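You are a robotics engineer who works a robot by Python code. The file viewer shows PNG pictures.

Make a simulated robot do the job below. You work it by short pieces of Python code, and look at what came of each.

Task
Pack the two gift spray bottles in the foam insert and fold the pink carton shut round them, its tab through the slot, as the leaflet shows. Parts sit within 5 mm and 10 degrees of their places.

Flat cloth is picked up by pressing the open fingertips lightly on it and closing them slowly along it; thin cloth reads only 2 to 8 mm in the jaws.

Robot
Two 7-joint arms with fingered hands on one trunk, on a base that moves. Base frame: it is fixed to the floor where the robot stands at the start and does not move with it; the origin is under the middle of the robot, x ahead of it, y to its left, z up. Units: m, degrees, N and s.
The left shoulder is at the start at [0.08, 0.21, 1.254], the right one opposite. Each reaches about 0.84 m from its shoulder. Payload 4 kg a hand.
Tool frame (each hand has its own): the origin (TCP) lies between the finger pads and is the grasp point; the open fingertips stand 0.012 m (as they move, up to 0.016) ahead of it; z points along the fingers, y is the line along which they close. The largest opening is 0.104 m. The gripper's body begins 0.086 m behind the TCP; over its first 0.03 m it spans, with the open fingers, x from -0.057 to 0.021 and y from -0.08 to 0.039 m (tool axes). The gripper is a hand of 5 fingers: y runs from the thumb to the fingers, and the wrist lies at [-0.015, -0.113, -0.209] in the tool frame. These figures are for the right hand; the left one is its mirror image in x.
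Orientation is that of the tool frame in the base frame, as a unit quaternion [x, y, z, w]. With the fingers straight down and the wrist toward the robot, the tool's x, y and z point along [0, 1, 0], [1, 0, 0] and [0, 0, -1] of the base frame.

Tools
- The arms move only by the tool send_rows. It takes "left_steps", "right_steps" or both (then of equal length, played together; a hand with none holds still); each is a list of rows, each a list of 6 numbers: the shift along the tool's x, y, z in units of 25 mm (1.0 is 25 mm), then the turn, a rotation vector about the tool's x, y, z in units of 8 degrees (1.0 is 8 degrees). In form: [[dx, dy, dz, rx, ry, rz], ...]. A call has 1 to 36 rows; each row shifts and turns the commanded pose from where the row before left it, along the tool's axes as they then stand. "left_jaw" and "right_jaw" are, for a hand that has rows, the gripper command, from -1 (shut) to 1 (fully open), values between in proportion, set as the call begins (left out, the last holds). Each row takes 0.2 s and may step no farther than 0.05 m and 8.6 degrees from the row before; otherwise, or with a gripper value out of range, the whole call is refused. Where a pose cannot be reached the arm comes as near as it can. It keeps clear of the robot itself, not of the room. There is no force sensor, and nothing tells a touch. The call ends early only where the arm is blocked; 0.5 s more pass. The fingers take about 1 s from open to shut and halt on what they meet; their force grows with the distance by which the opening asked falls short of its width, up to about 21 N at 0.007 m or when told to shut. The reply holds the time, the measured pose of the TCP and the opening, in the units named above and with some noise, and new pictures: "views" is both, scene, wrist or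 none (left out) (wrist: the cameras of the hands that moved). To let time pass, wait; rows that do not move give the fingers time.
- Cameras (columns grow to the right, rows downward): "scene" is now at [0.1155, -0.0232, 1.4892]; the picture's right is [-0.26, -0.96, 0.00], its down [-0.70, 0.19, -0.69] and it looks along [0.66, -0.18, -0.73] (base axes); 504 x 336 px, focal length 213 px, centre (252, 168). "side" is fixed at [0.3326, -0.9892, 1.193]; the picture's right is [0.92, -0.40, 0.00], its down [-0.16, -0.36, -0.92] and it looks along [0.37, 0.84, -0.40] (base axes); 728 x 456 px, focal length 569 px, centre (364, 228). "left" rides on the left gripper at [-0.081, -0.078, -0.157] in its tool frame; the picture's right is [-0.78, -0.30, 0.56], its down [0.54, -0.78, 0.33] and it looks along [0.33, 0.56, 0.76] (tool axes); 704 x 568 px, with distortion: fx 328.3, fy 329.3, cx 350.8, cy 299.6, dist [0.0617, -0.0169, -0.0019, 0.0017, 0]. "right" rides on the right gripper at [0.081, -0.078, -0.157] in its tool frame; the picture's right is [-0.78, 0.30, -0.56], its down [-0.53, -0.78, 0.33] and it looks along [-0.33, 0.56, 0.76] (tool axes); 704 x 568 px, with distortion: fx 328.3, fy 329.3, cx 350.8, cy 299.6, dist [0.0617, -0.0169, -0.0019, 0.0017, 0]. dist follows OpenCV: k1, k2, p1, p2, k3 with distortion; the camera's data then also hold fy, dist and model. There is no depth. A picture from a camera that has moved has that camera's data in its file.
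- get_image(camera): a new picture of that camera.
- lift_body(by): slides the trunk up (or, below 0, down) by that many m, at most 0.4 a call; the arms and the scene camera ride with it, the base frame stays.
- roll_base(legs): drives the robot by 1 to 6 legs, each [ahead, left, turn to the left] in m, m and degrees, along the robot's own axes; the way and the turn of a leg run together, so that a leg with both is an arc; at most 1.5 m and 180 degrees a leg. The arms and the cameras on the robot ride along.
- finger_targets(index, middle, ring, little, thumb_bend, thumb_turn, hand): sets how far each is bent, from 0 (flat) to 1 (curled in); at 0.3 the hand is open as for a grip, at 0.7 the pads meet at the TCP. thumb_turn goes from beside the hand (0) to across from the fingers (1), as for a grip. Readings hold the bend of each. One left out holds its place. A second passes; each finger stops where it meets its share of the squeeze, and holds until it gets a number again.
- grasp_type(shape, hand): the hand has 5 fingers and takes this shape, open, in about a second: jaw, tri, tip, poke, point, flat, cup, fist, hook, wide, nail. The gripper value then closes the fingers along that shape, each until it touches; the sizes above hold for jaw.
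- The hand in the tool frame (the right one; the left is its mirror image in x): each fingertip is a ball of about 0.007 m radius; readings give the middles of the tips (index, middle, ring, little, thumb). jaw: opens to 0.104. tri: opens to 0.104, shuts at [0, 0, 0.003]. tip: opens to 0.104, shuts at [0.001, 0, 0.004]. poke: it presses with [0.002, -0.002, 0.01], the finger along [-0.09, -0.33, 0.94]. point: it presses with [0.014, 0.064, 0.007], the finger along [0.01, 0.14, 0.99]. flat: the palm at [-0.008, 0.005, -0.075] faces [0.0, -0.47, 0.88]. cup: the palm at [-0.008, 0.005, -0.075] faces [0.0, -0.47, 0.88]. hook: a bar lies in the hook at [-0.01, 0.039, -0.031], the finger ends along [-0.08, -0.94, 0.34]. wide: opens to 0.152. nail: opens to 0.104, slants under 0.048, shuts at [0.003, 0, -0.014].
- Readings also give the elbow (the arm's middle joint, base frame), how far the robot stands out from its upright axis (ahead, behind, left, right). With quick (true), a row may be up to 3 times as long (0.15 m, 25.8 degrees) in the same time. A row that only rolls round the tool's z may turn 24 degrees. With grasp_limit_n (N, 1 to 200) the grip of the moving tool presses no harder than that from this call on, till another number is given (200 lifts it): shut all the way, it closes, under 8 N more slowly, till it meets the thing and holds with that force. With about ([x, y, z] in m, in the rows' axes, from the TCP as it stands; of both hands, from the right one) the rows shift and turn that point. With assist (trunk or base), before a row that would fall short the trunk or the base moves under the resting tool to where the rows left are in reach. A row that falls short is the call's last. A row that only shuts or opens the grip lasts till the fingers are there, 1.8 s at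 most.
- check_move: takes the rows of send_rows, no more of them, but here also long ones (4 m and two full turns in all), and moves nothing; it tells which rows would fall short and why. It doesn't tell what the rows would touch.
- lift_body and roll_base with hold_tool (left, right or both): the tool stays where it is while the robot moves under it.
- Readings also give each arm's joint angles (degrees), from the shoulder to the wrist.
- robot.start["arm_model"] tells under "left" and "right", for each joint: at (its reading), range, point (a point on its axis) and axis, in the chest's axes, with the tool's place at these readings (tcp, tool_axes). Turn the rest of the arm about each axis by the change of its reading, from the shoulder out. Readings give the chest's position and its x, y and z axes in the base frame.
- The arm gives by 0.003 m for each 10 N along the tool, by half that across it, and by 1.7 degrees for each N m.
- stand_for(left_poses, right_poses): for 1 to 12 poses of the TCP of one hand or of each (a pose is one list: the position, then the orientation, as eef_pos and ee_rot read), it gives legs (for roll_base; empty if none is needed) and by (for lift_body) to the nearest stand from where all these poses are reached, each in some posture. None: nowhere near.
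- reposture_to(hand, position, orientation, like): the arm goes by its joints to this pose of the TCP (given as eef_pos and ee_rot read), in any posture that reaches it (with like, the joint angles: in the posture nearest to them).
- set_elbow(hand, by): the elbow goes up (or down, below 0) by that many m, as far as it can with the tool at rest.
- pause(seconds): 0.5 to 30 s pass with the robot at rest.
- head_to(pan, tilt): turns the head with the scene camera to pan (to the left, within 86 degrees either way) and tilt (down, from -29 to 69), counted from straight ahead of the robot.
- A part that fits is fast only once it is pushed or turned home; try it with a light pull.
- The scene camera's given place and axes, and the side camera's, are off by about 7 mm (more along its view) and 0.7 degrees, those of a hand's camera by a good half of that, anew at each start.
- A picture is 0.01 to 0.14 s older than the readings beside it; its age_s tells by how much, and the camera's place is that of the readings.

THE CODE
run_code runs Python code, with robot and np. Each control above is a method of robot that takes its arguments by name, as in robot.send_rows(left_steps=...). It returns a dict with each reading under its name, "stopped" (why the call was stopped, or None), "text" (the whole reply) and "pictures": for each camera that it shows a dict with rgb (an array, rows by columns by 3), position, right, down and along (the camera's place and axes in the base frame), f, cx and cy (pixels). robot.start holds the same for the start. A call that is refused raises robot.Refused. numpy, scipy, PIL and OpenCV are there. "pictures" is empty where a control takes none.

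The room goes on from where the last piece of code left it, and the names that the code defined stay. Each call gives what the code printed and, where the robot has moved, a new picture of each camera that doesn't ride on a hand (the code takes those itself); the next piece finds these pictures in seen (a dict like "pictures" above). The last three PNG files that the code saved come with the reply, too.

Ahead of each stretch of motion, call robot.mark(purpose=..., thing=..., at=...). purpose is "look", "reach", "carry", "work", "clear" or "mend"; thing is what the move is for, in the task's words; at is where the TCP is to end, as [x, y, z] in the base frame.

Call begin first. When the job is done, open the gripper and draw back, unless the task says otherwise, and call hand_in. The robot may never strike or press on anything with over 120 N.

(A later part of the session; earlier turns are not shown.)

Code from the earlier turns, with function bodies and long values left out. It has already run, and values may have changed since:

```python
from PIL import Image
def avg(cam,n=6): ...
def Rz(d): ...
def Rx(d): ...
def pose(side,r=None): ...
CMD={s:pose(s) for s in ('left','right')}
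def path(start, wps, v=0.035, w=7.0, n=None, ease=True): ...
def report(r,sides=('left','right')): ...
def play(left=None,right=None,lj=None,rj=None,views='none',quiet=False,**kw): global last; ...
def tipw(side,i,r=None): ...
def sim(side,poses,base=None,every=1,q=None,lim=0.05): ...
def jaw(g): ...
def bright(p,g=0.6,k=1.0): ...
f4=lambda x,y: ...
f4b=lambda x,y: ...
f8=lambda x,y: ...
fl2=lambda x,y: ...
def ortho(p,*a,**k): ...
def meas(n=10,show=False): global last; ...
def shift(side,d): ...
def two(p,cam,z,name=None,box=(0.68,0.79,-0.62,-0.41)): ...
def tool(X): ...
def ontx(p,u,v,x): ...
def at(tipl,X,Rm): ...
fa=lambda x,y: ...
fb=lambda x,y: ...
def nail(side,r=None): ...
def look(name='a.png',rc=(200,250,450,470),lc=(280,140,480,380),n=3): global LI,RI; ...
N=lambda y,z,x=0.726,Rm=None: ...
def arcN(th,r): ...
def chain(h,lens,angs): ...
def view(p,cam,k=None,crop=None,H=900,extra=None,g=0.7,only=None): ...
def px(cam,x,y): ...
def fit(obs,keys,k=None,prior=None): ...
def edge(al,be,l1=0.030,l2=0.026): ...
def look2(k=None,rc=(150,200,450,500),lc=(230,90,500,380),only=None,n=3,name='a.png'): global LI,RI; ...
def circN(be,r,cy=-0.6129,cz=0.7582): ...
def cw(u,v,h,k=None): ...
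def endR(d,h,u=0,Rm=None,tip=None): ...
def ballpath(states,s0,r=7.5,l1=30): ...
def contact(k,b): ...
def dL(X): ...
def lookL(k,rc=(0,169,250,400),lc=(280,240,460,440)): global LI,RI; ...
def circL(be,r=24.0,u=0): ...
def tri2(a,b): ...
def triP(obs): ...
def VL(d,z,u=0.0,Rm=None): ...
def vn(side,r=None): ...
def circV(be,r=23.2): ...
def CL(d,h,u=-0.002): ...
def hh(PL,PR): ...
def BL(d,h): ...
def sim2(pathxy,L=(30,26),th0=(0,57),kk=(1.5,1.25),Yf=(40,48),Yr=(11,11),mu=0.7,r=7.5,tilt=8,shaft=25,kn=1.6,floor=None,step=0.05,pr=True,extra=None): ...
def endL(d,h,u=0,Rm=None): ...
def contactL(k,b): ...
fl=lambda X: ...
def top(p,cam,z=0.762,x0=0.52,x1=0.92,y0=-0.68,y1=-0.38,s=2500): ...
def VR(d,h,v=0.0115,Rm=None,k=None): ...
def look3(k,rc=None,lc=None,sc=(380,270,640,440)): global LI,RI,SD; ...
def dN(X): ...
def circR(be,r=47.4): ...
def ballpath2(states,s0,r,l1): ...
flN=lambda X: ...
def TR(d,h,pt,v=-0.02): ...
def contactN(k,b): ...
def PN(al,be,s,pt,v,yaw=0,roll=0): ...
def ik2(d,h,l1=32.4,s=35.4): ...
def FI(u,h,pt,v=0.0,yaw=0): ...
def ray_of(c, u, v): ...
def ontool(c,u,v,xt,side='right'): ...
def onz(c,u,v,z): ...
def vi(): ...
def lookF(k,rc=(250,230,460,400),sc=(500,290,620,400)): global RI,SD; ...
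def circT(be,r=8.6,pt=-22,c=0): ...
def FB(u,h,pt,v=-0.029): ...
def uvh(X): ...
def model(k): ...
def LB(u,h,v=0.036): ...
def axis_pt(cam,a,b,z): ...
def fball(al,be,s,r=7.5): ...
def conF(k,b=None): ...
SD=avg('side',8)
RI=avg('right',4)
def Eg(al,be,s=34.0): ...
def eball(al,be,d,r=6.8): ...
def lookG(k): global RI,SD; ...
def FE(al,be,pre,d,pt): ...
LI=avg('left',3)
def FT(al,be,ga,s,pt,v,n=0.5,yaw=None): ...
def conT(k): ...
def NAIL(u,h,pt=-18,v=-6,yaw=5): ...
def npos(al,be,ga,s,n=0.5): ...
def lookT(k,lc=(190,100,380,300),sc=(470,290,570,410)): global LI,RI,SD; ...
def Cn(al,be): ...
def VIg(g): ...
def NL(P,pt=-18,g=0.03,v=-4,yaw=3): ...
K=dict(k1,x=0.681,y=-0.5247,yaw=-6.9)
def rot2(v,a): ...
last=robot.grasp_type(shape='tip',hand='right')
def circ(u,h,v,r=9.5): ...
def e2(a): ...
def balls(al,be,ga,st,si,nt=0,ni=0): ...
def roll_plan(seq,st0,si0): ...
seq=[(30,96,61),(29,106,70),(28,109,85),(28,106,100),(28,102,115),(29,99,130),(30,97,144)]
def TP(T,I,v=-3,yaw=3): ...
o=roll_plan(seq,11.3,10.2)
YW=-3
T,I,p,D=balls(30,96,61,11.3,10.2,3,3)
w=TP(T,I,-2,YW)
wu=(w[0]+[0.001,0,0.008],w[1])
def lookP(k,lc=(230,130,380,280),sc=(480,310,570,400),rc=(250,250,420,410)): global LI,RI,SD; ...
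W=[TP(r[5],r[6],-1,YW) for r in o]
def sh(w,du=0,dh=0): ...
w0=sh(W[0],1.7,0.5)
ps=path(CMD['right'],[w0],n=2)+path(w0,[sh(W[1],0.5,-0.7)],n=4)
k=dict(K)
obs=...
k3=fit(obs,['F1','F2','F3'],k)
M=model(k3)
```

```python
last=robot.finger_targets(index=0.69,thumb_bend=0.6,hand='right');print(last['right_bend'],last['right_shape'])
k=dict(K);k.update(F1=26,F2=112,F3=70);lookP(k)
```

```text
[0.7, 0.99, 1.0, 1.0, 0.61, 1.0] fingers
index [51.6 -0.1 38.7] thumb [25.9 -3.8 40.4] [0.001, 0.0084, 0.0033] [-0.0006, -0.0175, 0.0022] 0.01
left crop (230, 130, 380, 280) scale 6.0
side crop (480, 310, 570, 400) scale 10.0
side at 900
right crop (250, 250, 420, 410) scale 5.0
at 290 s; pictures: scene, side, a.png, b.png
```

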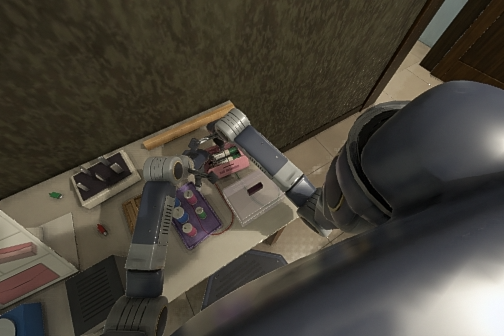

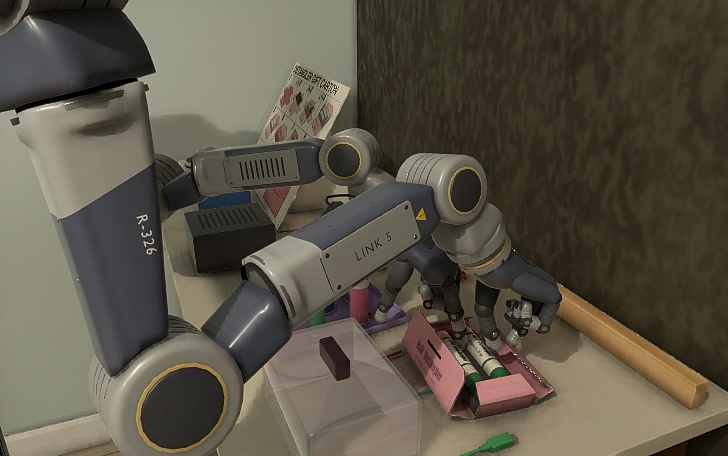

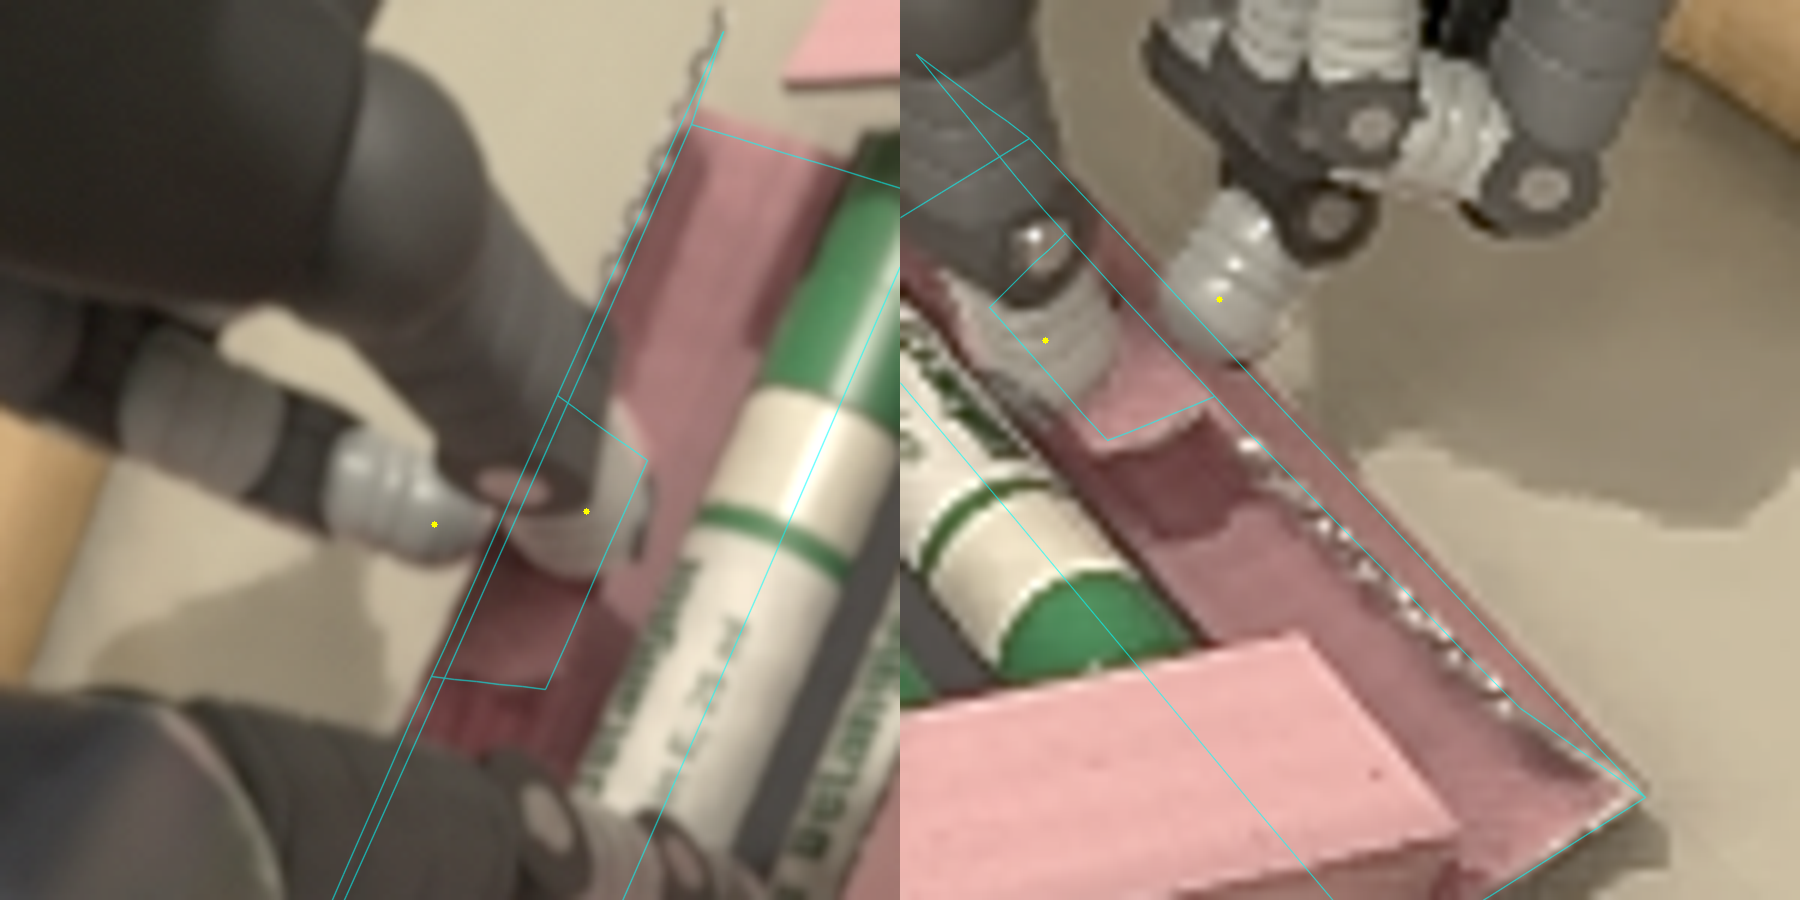

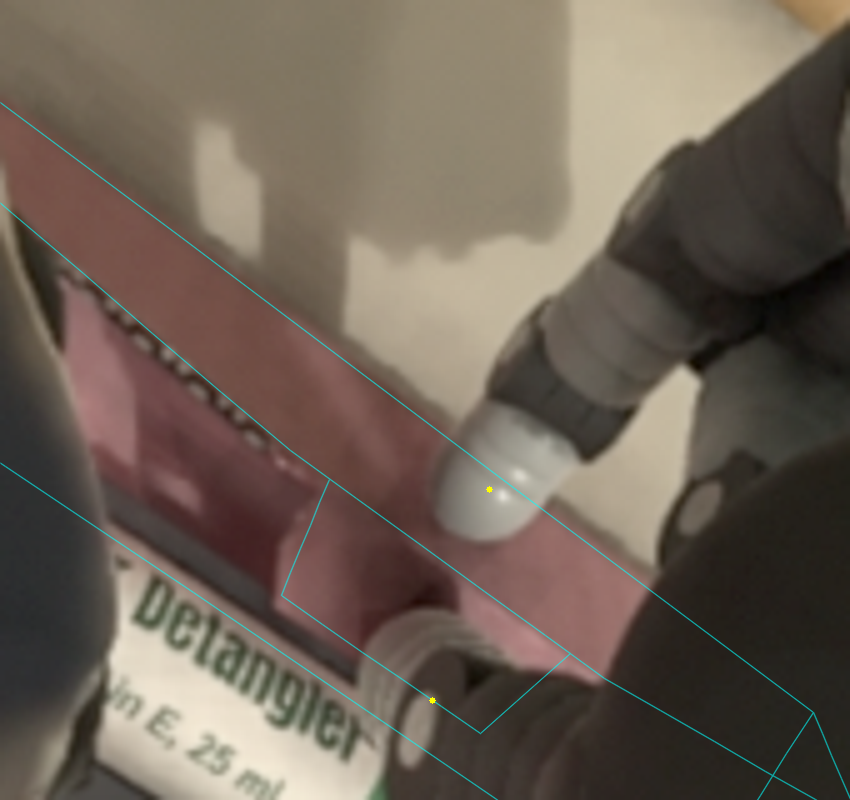

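```python
last=robot.finger_targets(index=0.655,hand='right');print(last['right_bend'],uvh(tipw('right',0)),uvh(tipw('right',4)))
w=sh(CMD['right'],3.0,-7.0)
play(right=path(CMD['right'],[w],n=5))
k=dict(K);k.update(F1=23,F2=115,F3=95);lookP(k)
```

```text
[0.65, 0.98, 1.0, 1.0, 0.61, 1.0] [56.9  3.9 37.7] [28.9 -3.8 40.1]
t 293.4 stopped None
right [ 0.7262 -0.5314  0.7968] err [1.  0.2 0.6] [ 0.2 -0.3 -0.1] gap 0.0188 q [43.9, 15.0, -54.6, 93.7, 1.6, -68.0, 18.7]
index [58.8  5.7 31.5] thumb [26.8 -3.2 36.6] [0.0061, 0.014, 0.0044] [-0.0002, -0.0187, 0.0] 0.0188
left crop (230, 130, 380, 280) scale 6.0
side crop (480, 310, 570, 400) scale 10.0
side at 900
right crop (250, 250, 420, 410) scale 5.0
at 294 s; pictures: scene, side, a.png, b.png
```

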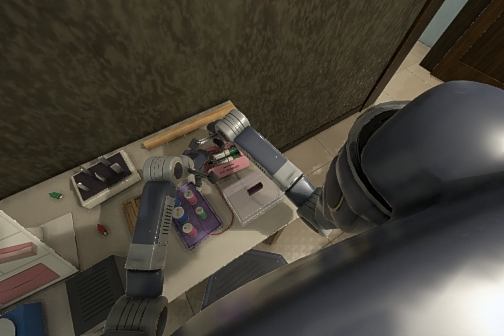

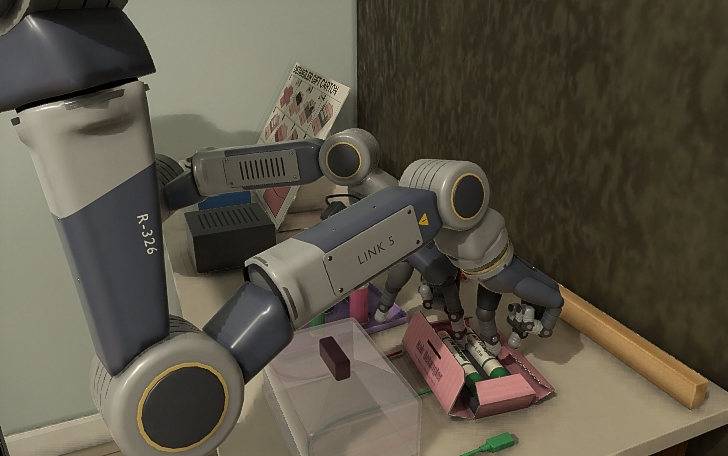

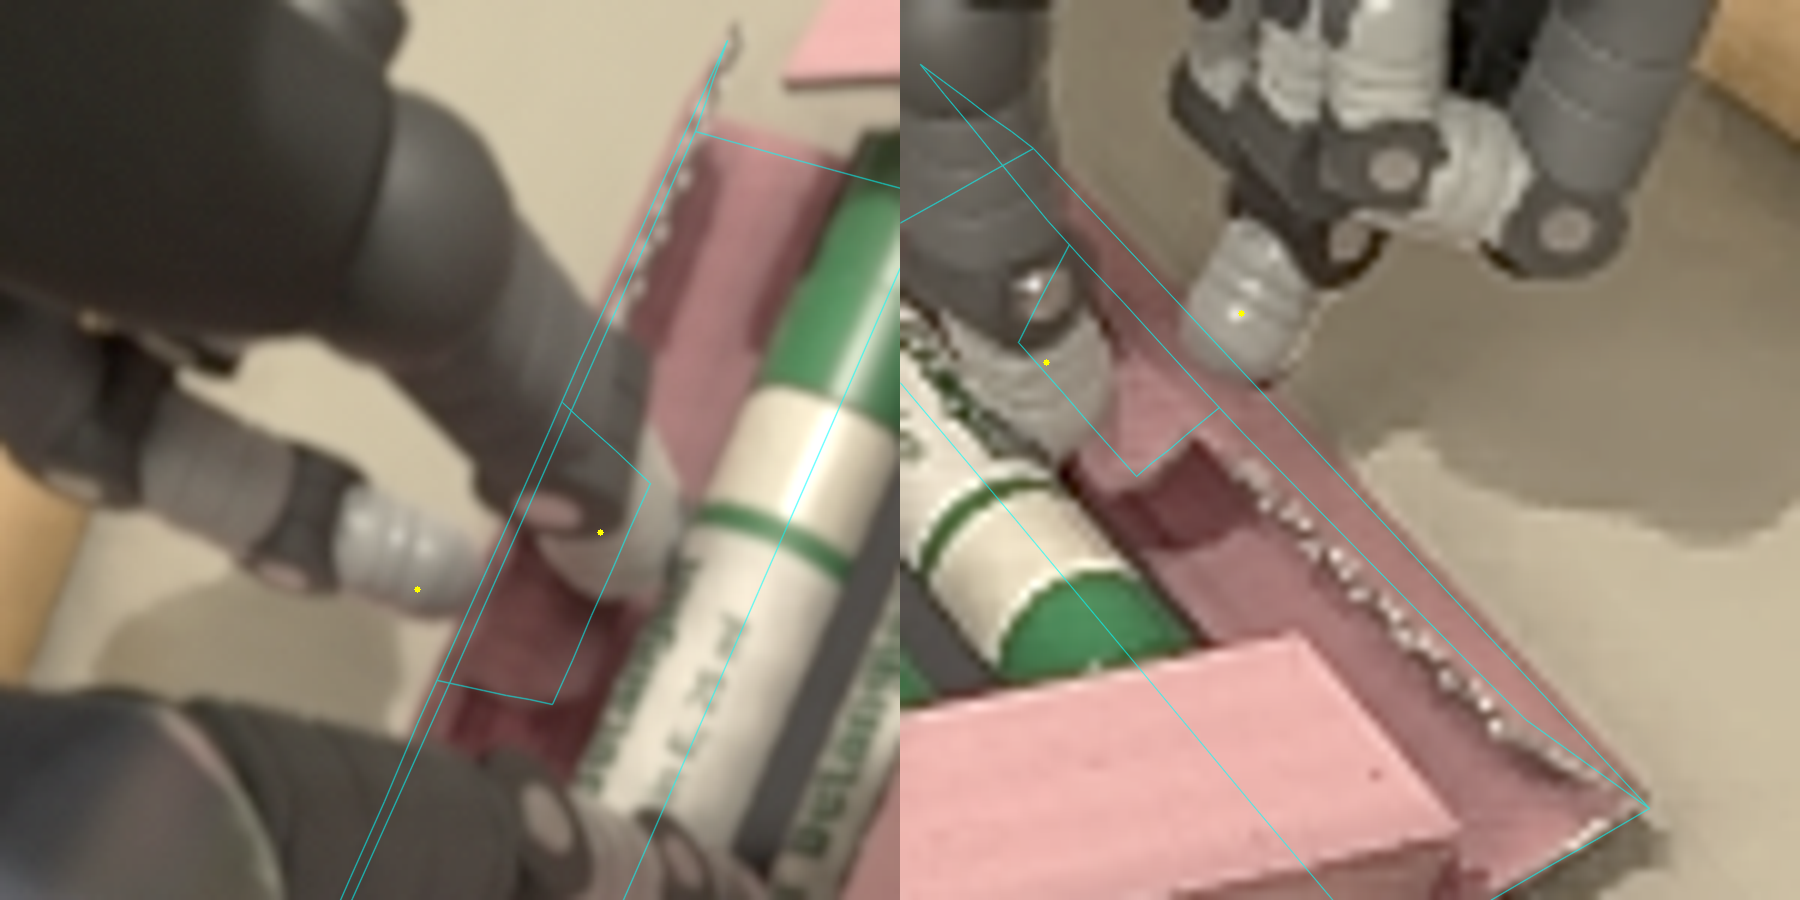

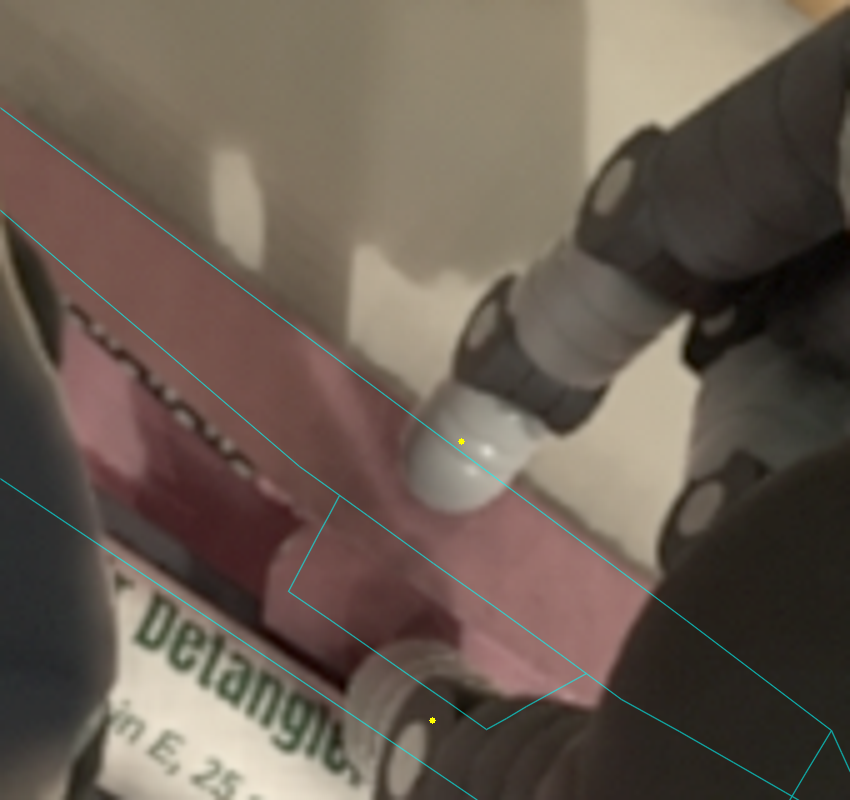

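```python
obs=[('F1r',px('side',1648-900,797)),('T0r',px('side',1195-900,436)),('T1r',px('side',1104-900,492)),('T1l',px('left',578,698)),('T0l',px('left',462,686)),('T1l',px('right',266,615)),('T0l',px('right',308,520)),('F2r',px('left',733,28))]
k3=fit(obs,['F1','F2','F3'],k)
def rel(k):
    C=Cn(k['F1'],k['F2']);f=k['F1']+k['F2'];g=f+k['F3'];T=uvh(tipw('right',4))[[0,2]]-C;I=uvh(tipw('right',0))[[0,2]]-C
    print('corner',C.round(1),'tip',(C+13.2*e2(g)).round(1),'lid',round(f),'tab',round(g),'st %.1f nt %.1f si %.1f ni %.1f'%(T@e2(g),T@e2(g-90),-I@e2(f),I@e2(f-90)))
rel(k3)
```

```text
{'F1': 26.7358, 'F2': 117.663, 'F3': 89.0083} res px [-0.4 -0.2 -0.3 -1.7  0.6 -0.4 -0.2  2.4 -0.1  0.5  0.7  0.8  2.5  0.6  1.6  1.8]
corner [37.9 36.2] tip [30.1 25.6] lid 144 tab 233 st 6.3 nt 9.2 si 19.7 ni 8.3
at 294 s; pictures: none, as the robot has not moved
```

```python
def pivot(P,tipl,dp,du,dh):
    X=P[0]+P[1]@np.array(tipl);Rn=P[1]@Rx(-dp);return at(tipl,X+Rz(K['yaw'])@np.array([du*1e-3,0,0])+[0,0,dh*1e-3],Rn)
w=pivot(CMD['right'],[0,-0.018,0.002],13,2.5,-2.5);print(hh(CMD['left'],w)[0])
play(right=path(CMD['right'],[w],n=5))
print(uvh(tipw('right',0)),uvh(tipw('right',4)))
last=robot.finger_targets(index=0.70,thumb_bend=0.625,hand='right');print(last['right_bend'])
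k=dict(K);k.update(F1=24,F2=114,F3=118);lookP(k)
```

```text
-0.0045
t 295.4 stopped None
right [ 0.7275 -0.5323  0.7972] err [ 0.7 -0.4 -0.5] [-0.1 -0.3  0.2] gap 0.0156 q [50.6, 0.1, -53.3, 97.7, -7.5, -49.4, 10.1]
[59.8  4.8 35.2] [32.  -3.7 31. ]
[0.68, 0.98, 1.0, 1.0, 0.59, 1.0]
index [55.3  3.2 36. ] thumb [28.7 -4.5 33.8] [0.0054, 0.0073, 0.0052] [-0.0001, -0.0197, 0.0017] 0.0136
left crop (230, 130, 380, 280) scale 6.0
side crop (480, 310, 570, 400) scale 10.0
side at 900
right crop (250, 250, 420, 410) scale 5.0
at 297 s; pictures: scene, side, a.png, b.png
```

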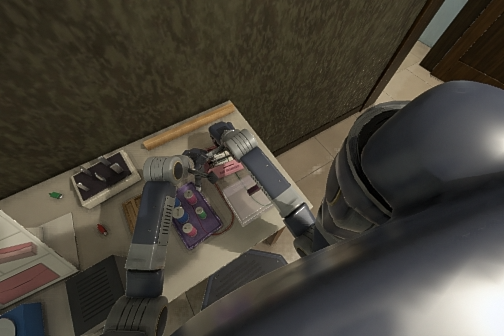

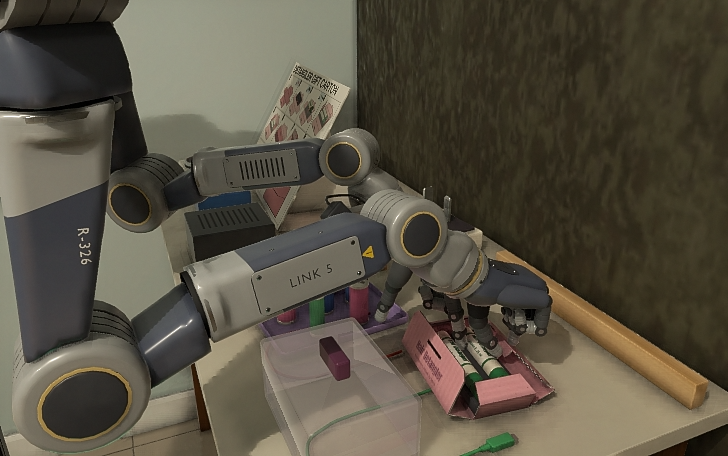

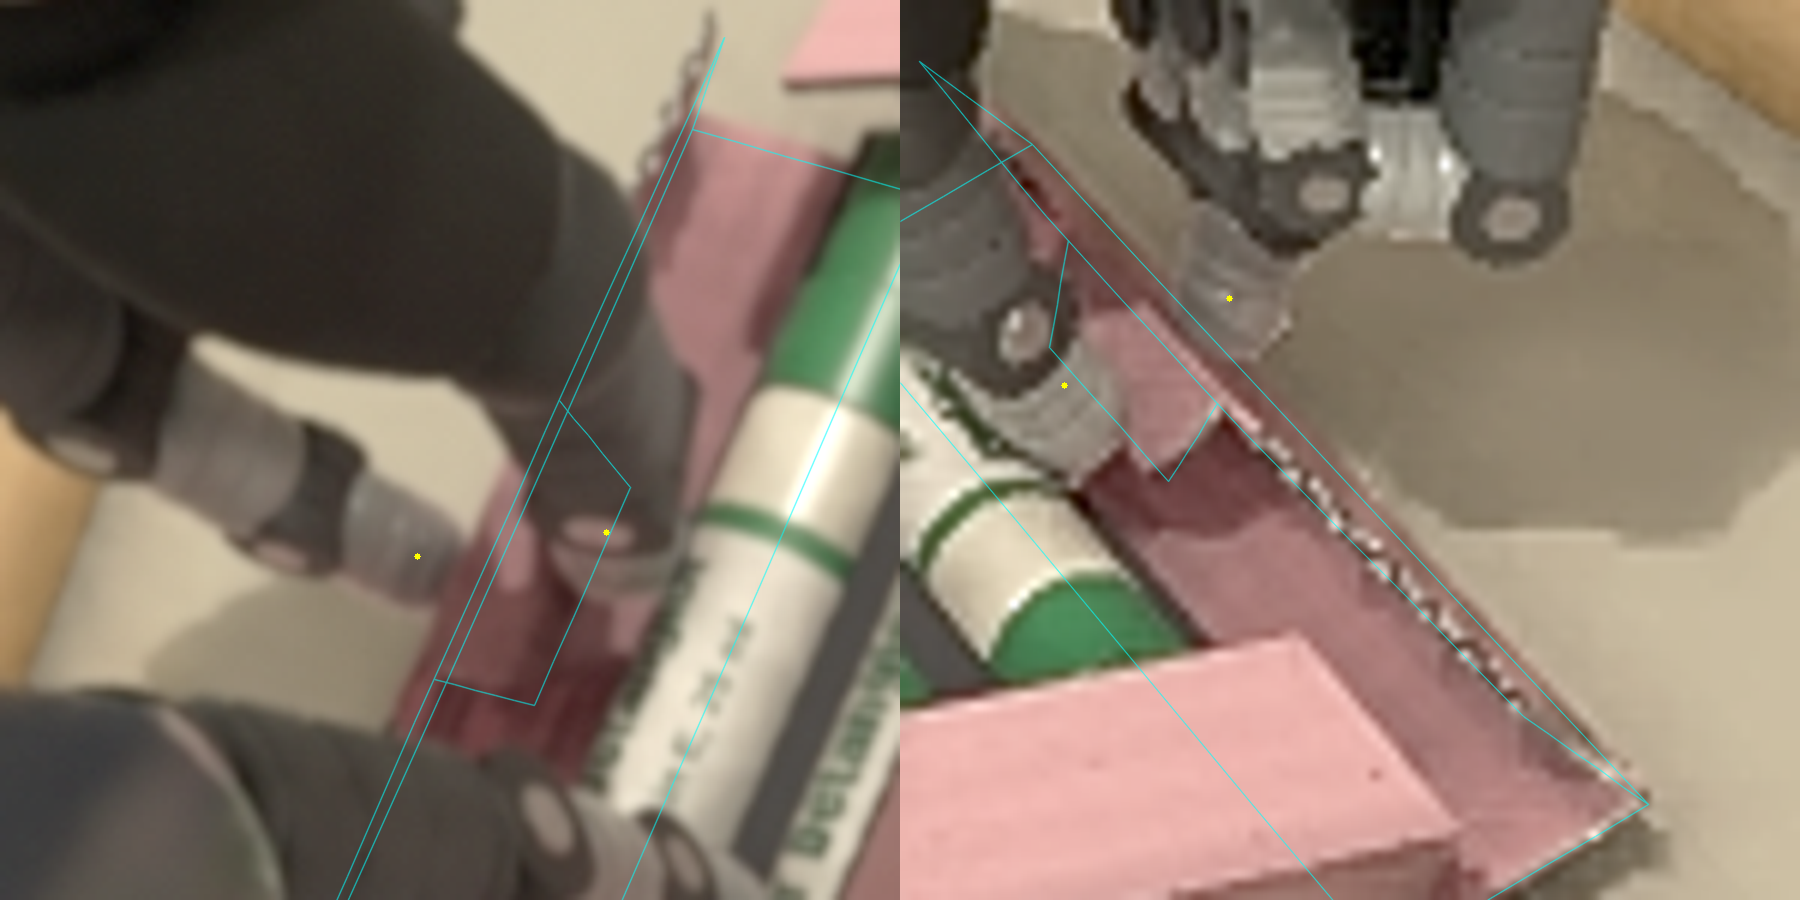

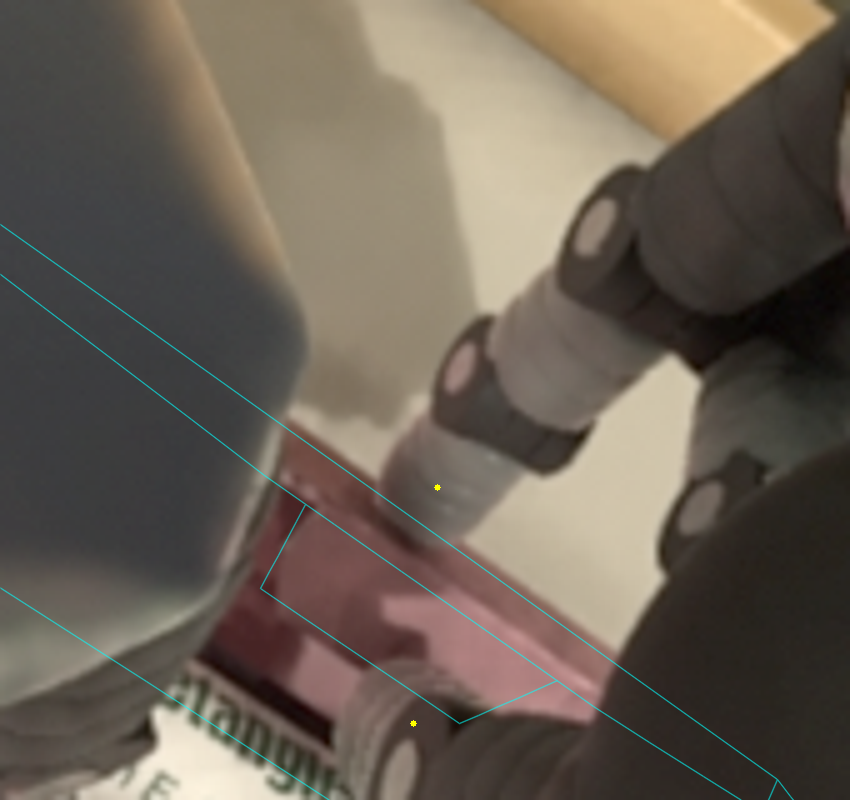

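```python
obs=[('F1r',px('side',1646-900,792)),('T0r',px('side',1224-900,408)),('T1r',px('side',1146-900,473)),('T1l',px('right',272,580)),('T0l',px('right',312,498)),('F2r',px('left',714,12))]
k3=fit(obs,['F1','F2','F3'],k);rel(k3)
print(hh(pose('left'),pose('right')))
report(last)
Image.fromarray(np.hstack([bright(LI,0.7,1.2)['rgb'],bright(RI,0.7,1.2)['rgb']])).save('a.png')
```

```text
{'F1': 27.708, 'F2': 109.2504, 'F3': 118.3741} res px [-0.4 -0.1 -0.9 -2.2  1.9 -0.8 -0.6  0.9  0.8  0.   0.6  1.9]
corner [40.6 40.3] tip [37.2 27.5] lid 137 tab 255 st 9.3 nt 9.8 si 13.7 ni 6.9
(np.float64(-0.004), array([ 0.015, -0.045, -0.125]), np.float64(0.036), array([ 0.081, -0.078, -0.157]), np.float64(0.025))
t 296.7 stopped None
left [ 0.6625 -0.4409  0.787 ] err [ 0.4 -1.5  4.7] [-0.9 -0.7 -0.3] gap 0.1003 q [-27.5, 20.6, -10.7, 79.1, 11.1, -64.4, -12.3]
right [ 0.7281 -0.533   0.8002] err [ 1.3 -1.1  2.5] [-0.  -0.5  0.1] gap 0.0136 q [50.6, 0.2, -53.3, 97.9, -7.6, -49.4, 10.2]
at 297 s; pictures: a.png
```

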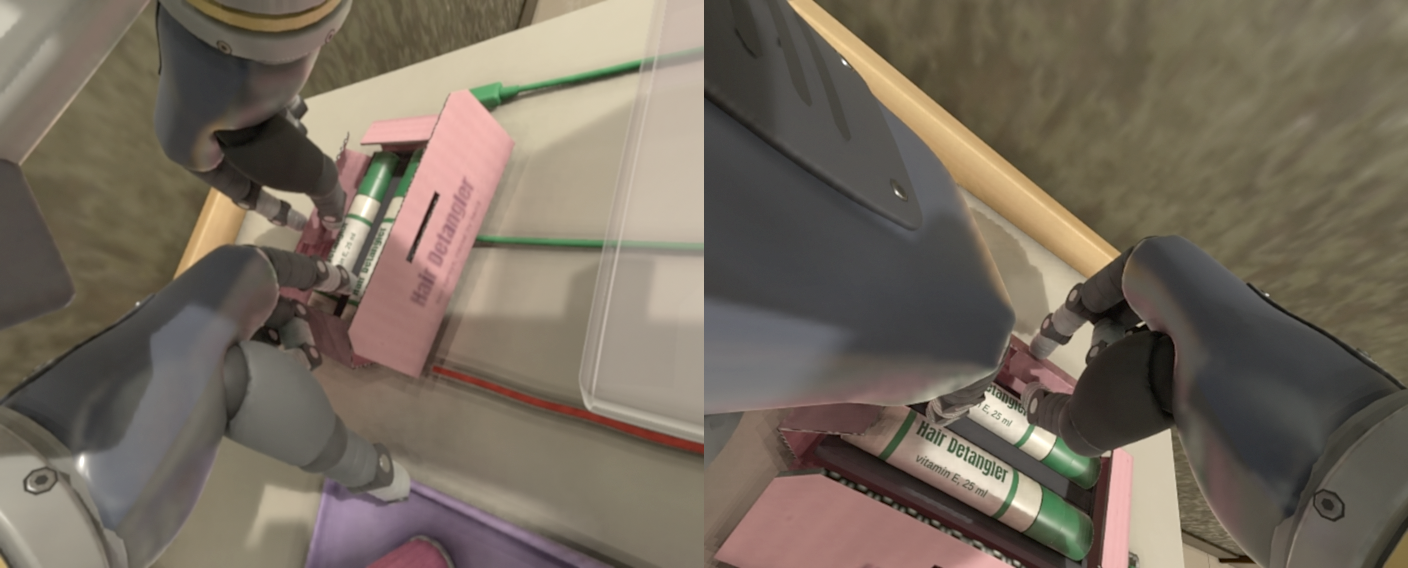

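```python
last=robot.finger_targets(index=0.705,thumb_bend=0.668,hand='right');print(last['right_bend'])
k=dict(K);k.update(F1=26,F2=110,F3=140);lookP(k,sc=(490,325,550,385),lc=(270,180,370,280),rc=(270,320,390,430))
```

```text
[0.66, 0.98, 1.0, 1.0, 0.66, 1.0]
index [57.3  4.7 35. ] thumb [34.  -4.6 31.4] [0.0064, 0.0103, 0.0049] [-0.001, -0.0139, 0.0035] 0.0099
left crop (270, 180, 370, 280) scale 9.0
side crop (490, 325, 550, 385) scale 15.0
side at 900
right crop (270, 320, 390, 430) scale 7.273
at 298 s; pictures: scene, side, a.png, b.png
```

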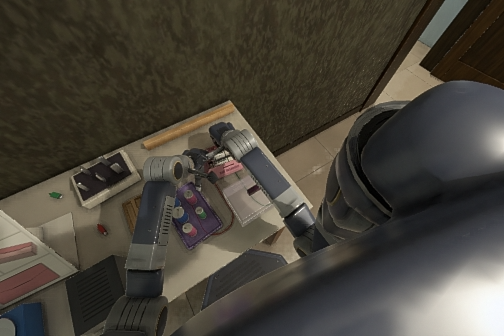

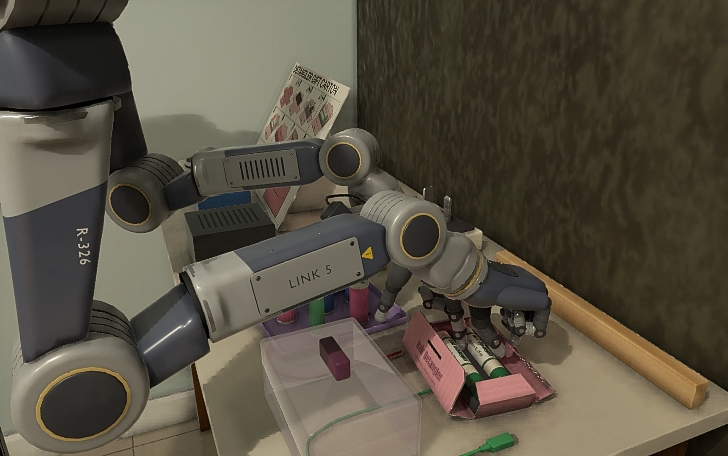

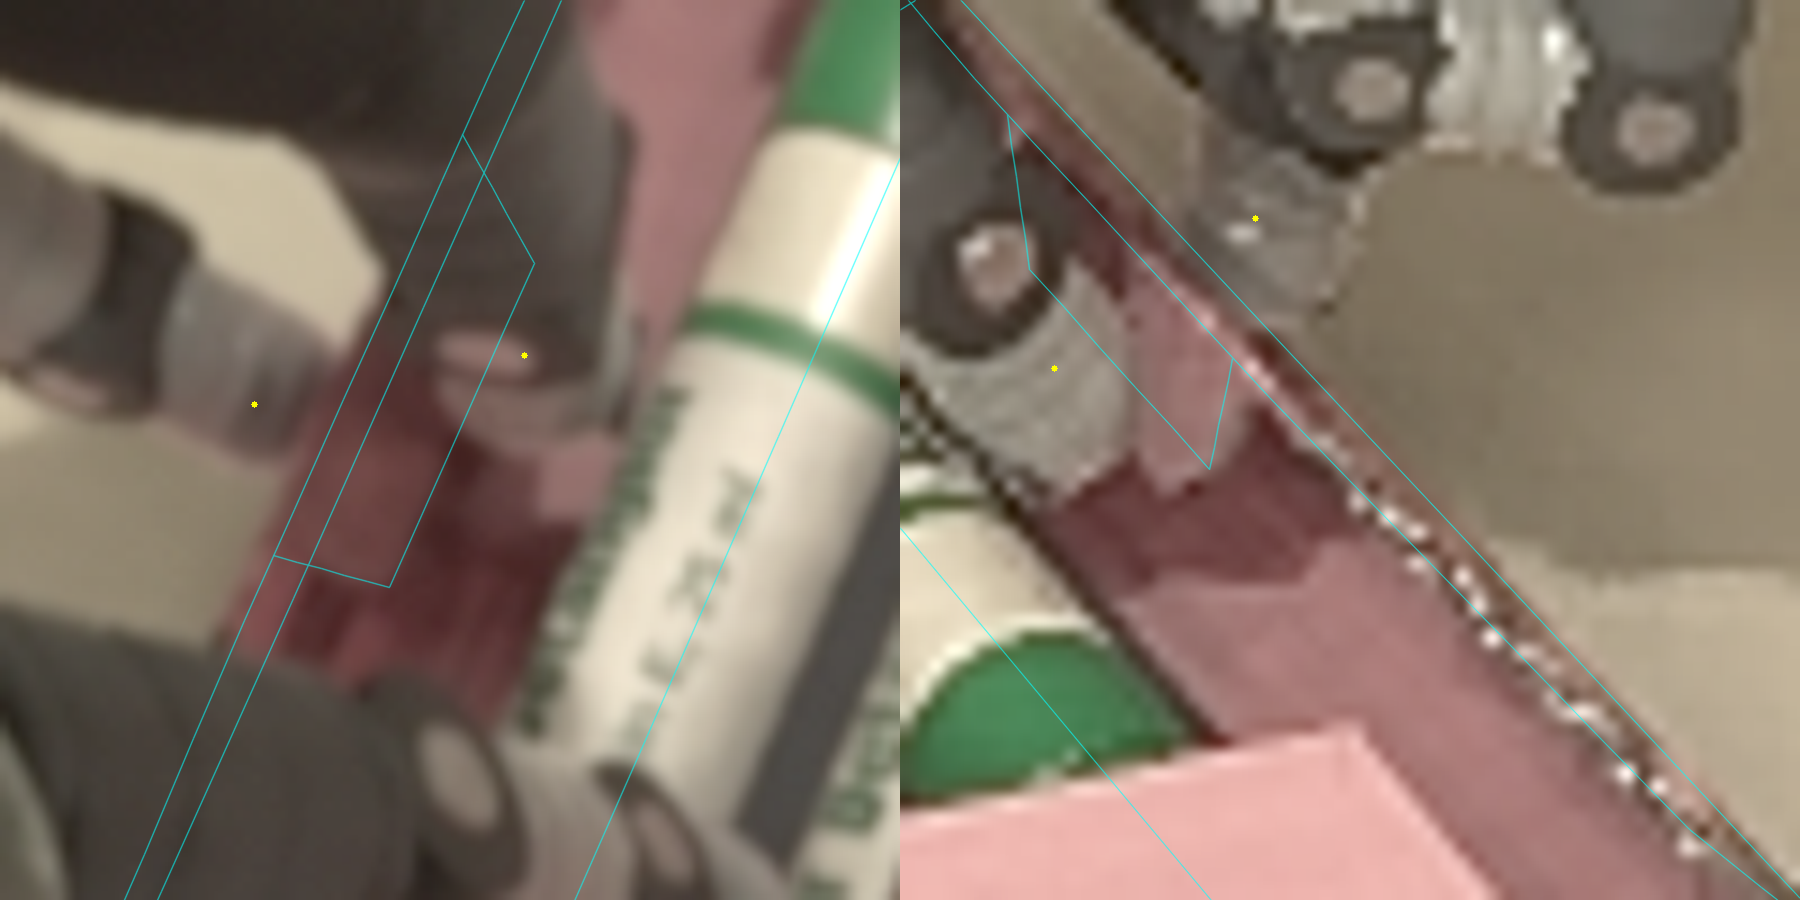

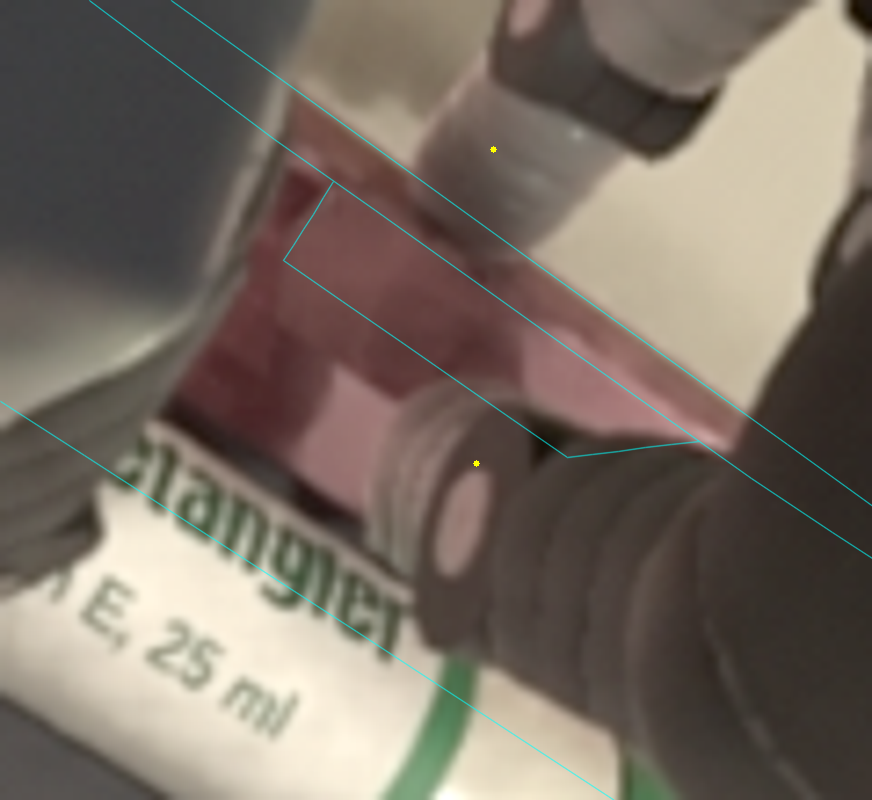

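```python
obs=[('T0r',px('side',1262-900,392)),('T1r',px('side',1166-900,492)),('T1l',px('right',277,298)),('T0l',px('right',335,190)),('F2r',px('side',1712-900,845))]
k3=fit(obs,['F1','F2','F3'],k);rel(k3)
last=robot.finger_targets(index=0.72,thumb_bend=0.705,hand='right');print(last['right_bend'])
lookP(k,sc=(490,325,550,385),lc=(270,180,370,280),rc=(270,320,390,430))
```

```text
{'F1': 23.2202, 'F2': 112.1984, 'F3': 123.3007} res px [-1.4 -1.5  0.5 -0.3 -2.  -0.4 -1.  -1.6 -1.  -0.2]
corner [42.4 38.5] tip [39.8 25.6] lid 135 tab 259 st 8.6 nt 6.8 si 13.1 ni 8.0
[0.68, 0.98, 1.0, 1.0, 0.7, 1.0]
index [55.2  4.8 36.2] thumb [34.  -4.5 30.2] [0.0062, 0.0088, 0.0032] [-0.0013, -0.0138, 0.0046] 0.0087
left crop (270, 180, 370, 280) scale 9.0
side crop (490, 325, 550, 385) scale 15.0
side at 900
right crop (270, 320, 390, 430) scale 7.273
at 299 s; pictures: scene, side, a.png, b.png
```

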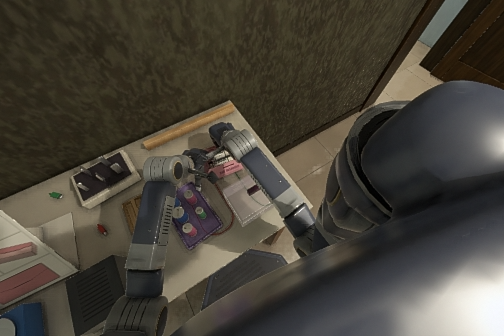

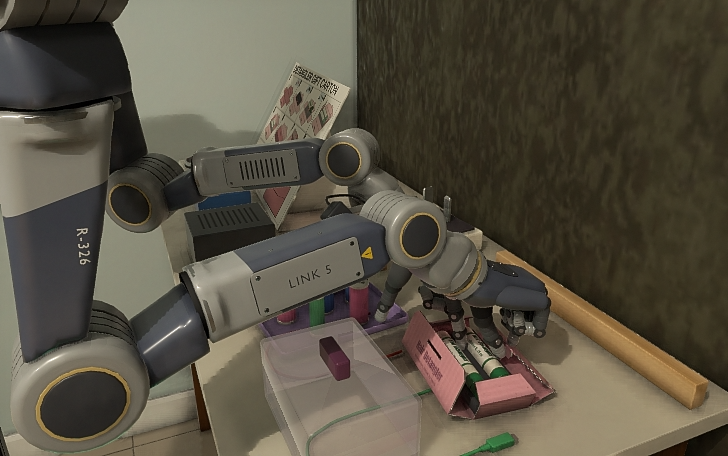

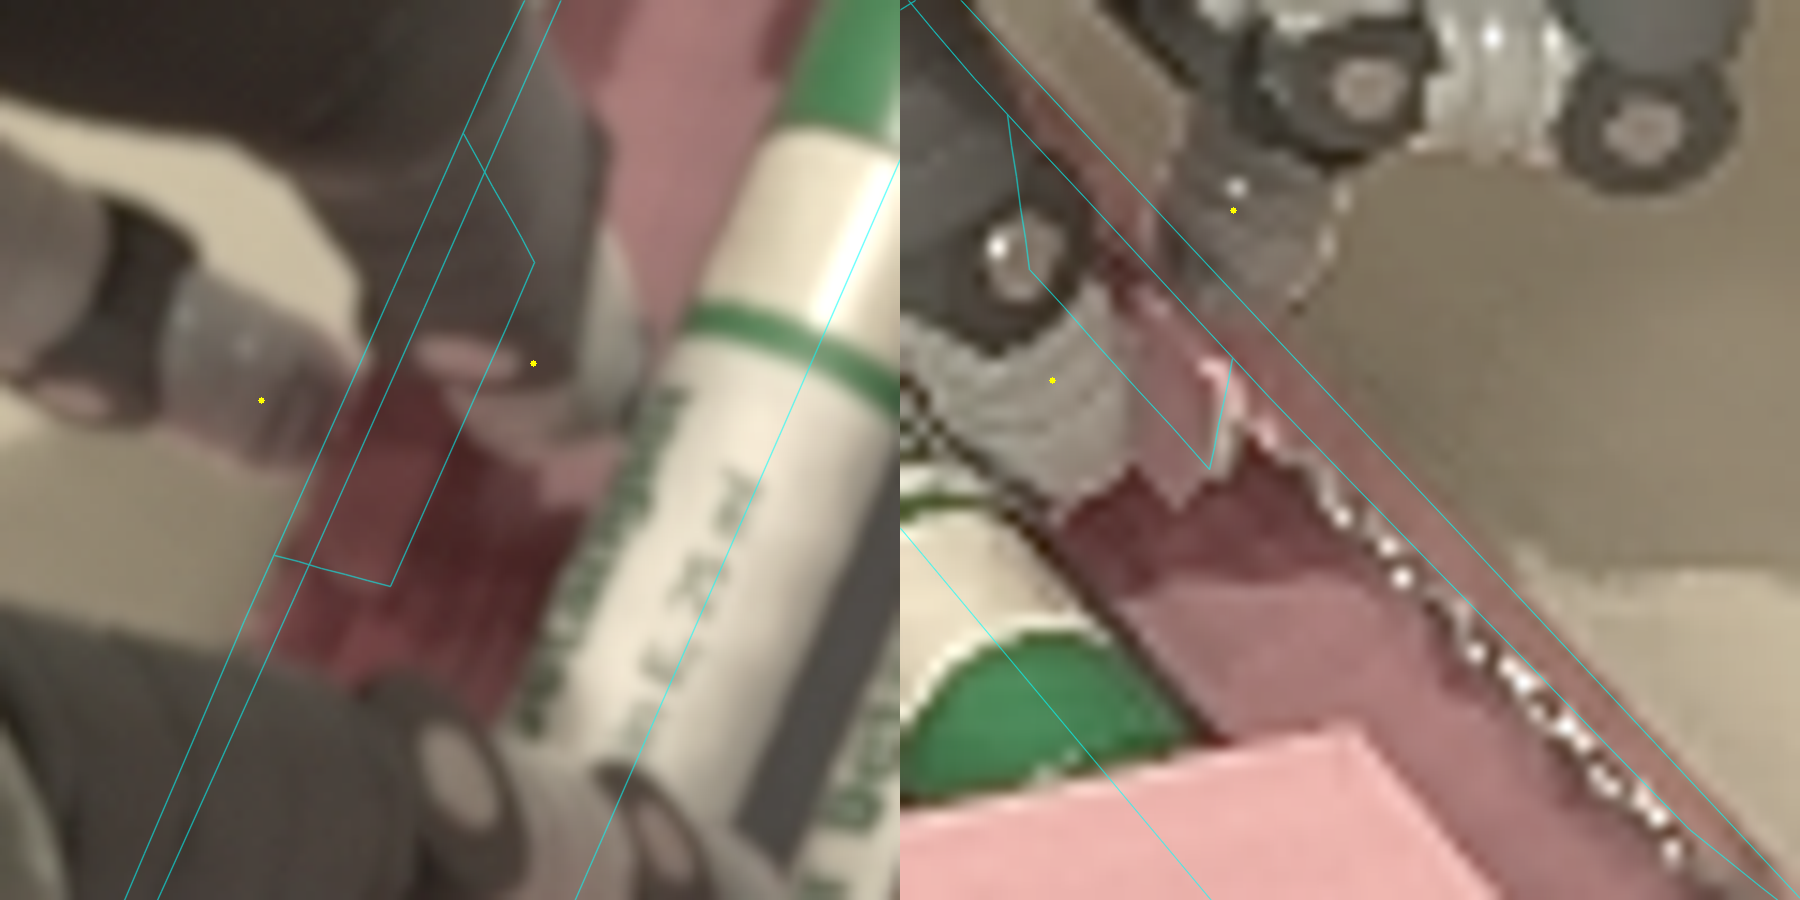

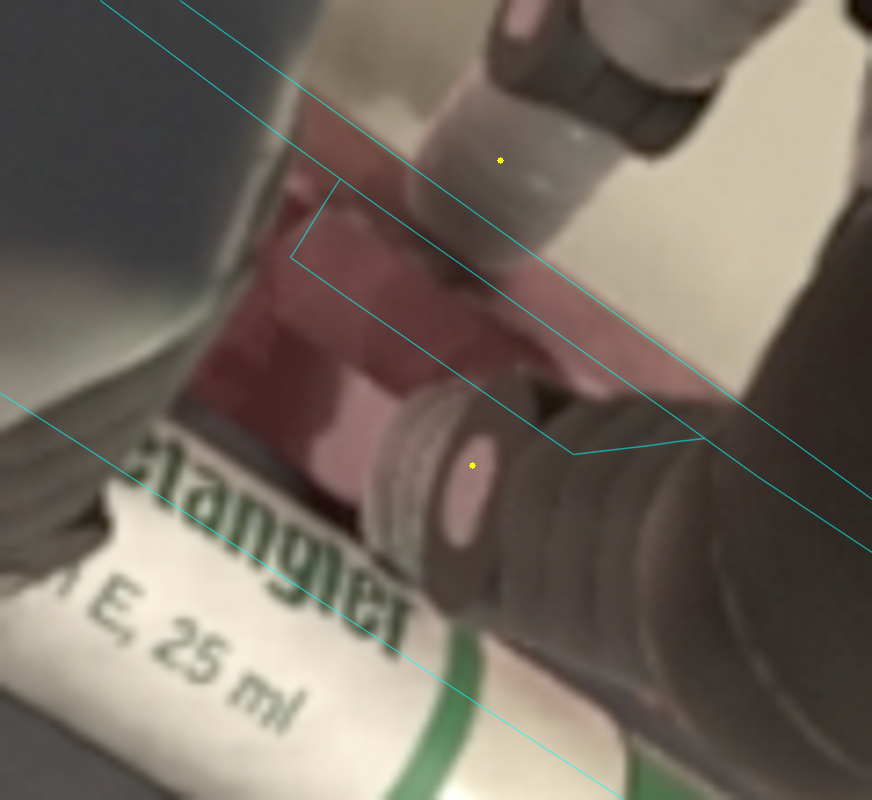

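```python
obs=[('T0r',px('side',1232-900,412)),('T1r',px('side',1180-900,506)),('T1l',px('right',277,298)),('T0l',px('right',332,208)),('F2r',px('side',1685-900,868)),('T1l',px('left',392,545))]
k3=fit(obs,['F1','F2','F3'],k);rel(k3);report(last,['right'])
bt=np.array(circ(18.5,17,-4))
Image.fromarray(np.hstack([view(SD,'side',k3,(460,300,570,400),H=900,only='FT',extra=bt),view(RI,'right',k3,(230,300,430,500),H=900,only='FT',extra=bt)])).save('a.png')
```

```text
{'F1': 27.1266, 'F2': 112.2444, 'F3': 135.7173} res px [-1.3 -2.7  0.4 -1.6 -0.2 -2.4 -0.9 -1.  -0.8 -2.   2.3  5.6]
corner [39.7 38.9] tip [40.9 25.7] lid 139 tab 275 st 8.1 nt 6.5 si 13.5 ni 8.0
t 298.9 stopped None
right [ 0.7271 -0.5322  0.7981] err [ 0.3 -0.3  0.4] [-0.  -0.3  0.1] gap 0.0087 q [50.6, 0.0, -53.2, 97.8, -7.6, -49.5, 10.1]
side crop (460, 300, 570, 400) scale 9.0
right crop (230, 300, 430, 500) scale 4.5
at 299 s; pictures: a.png
```

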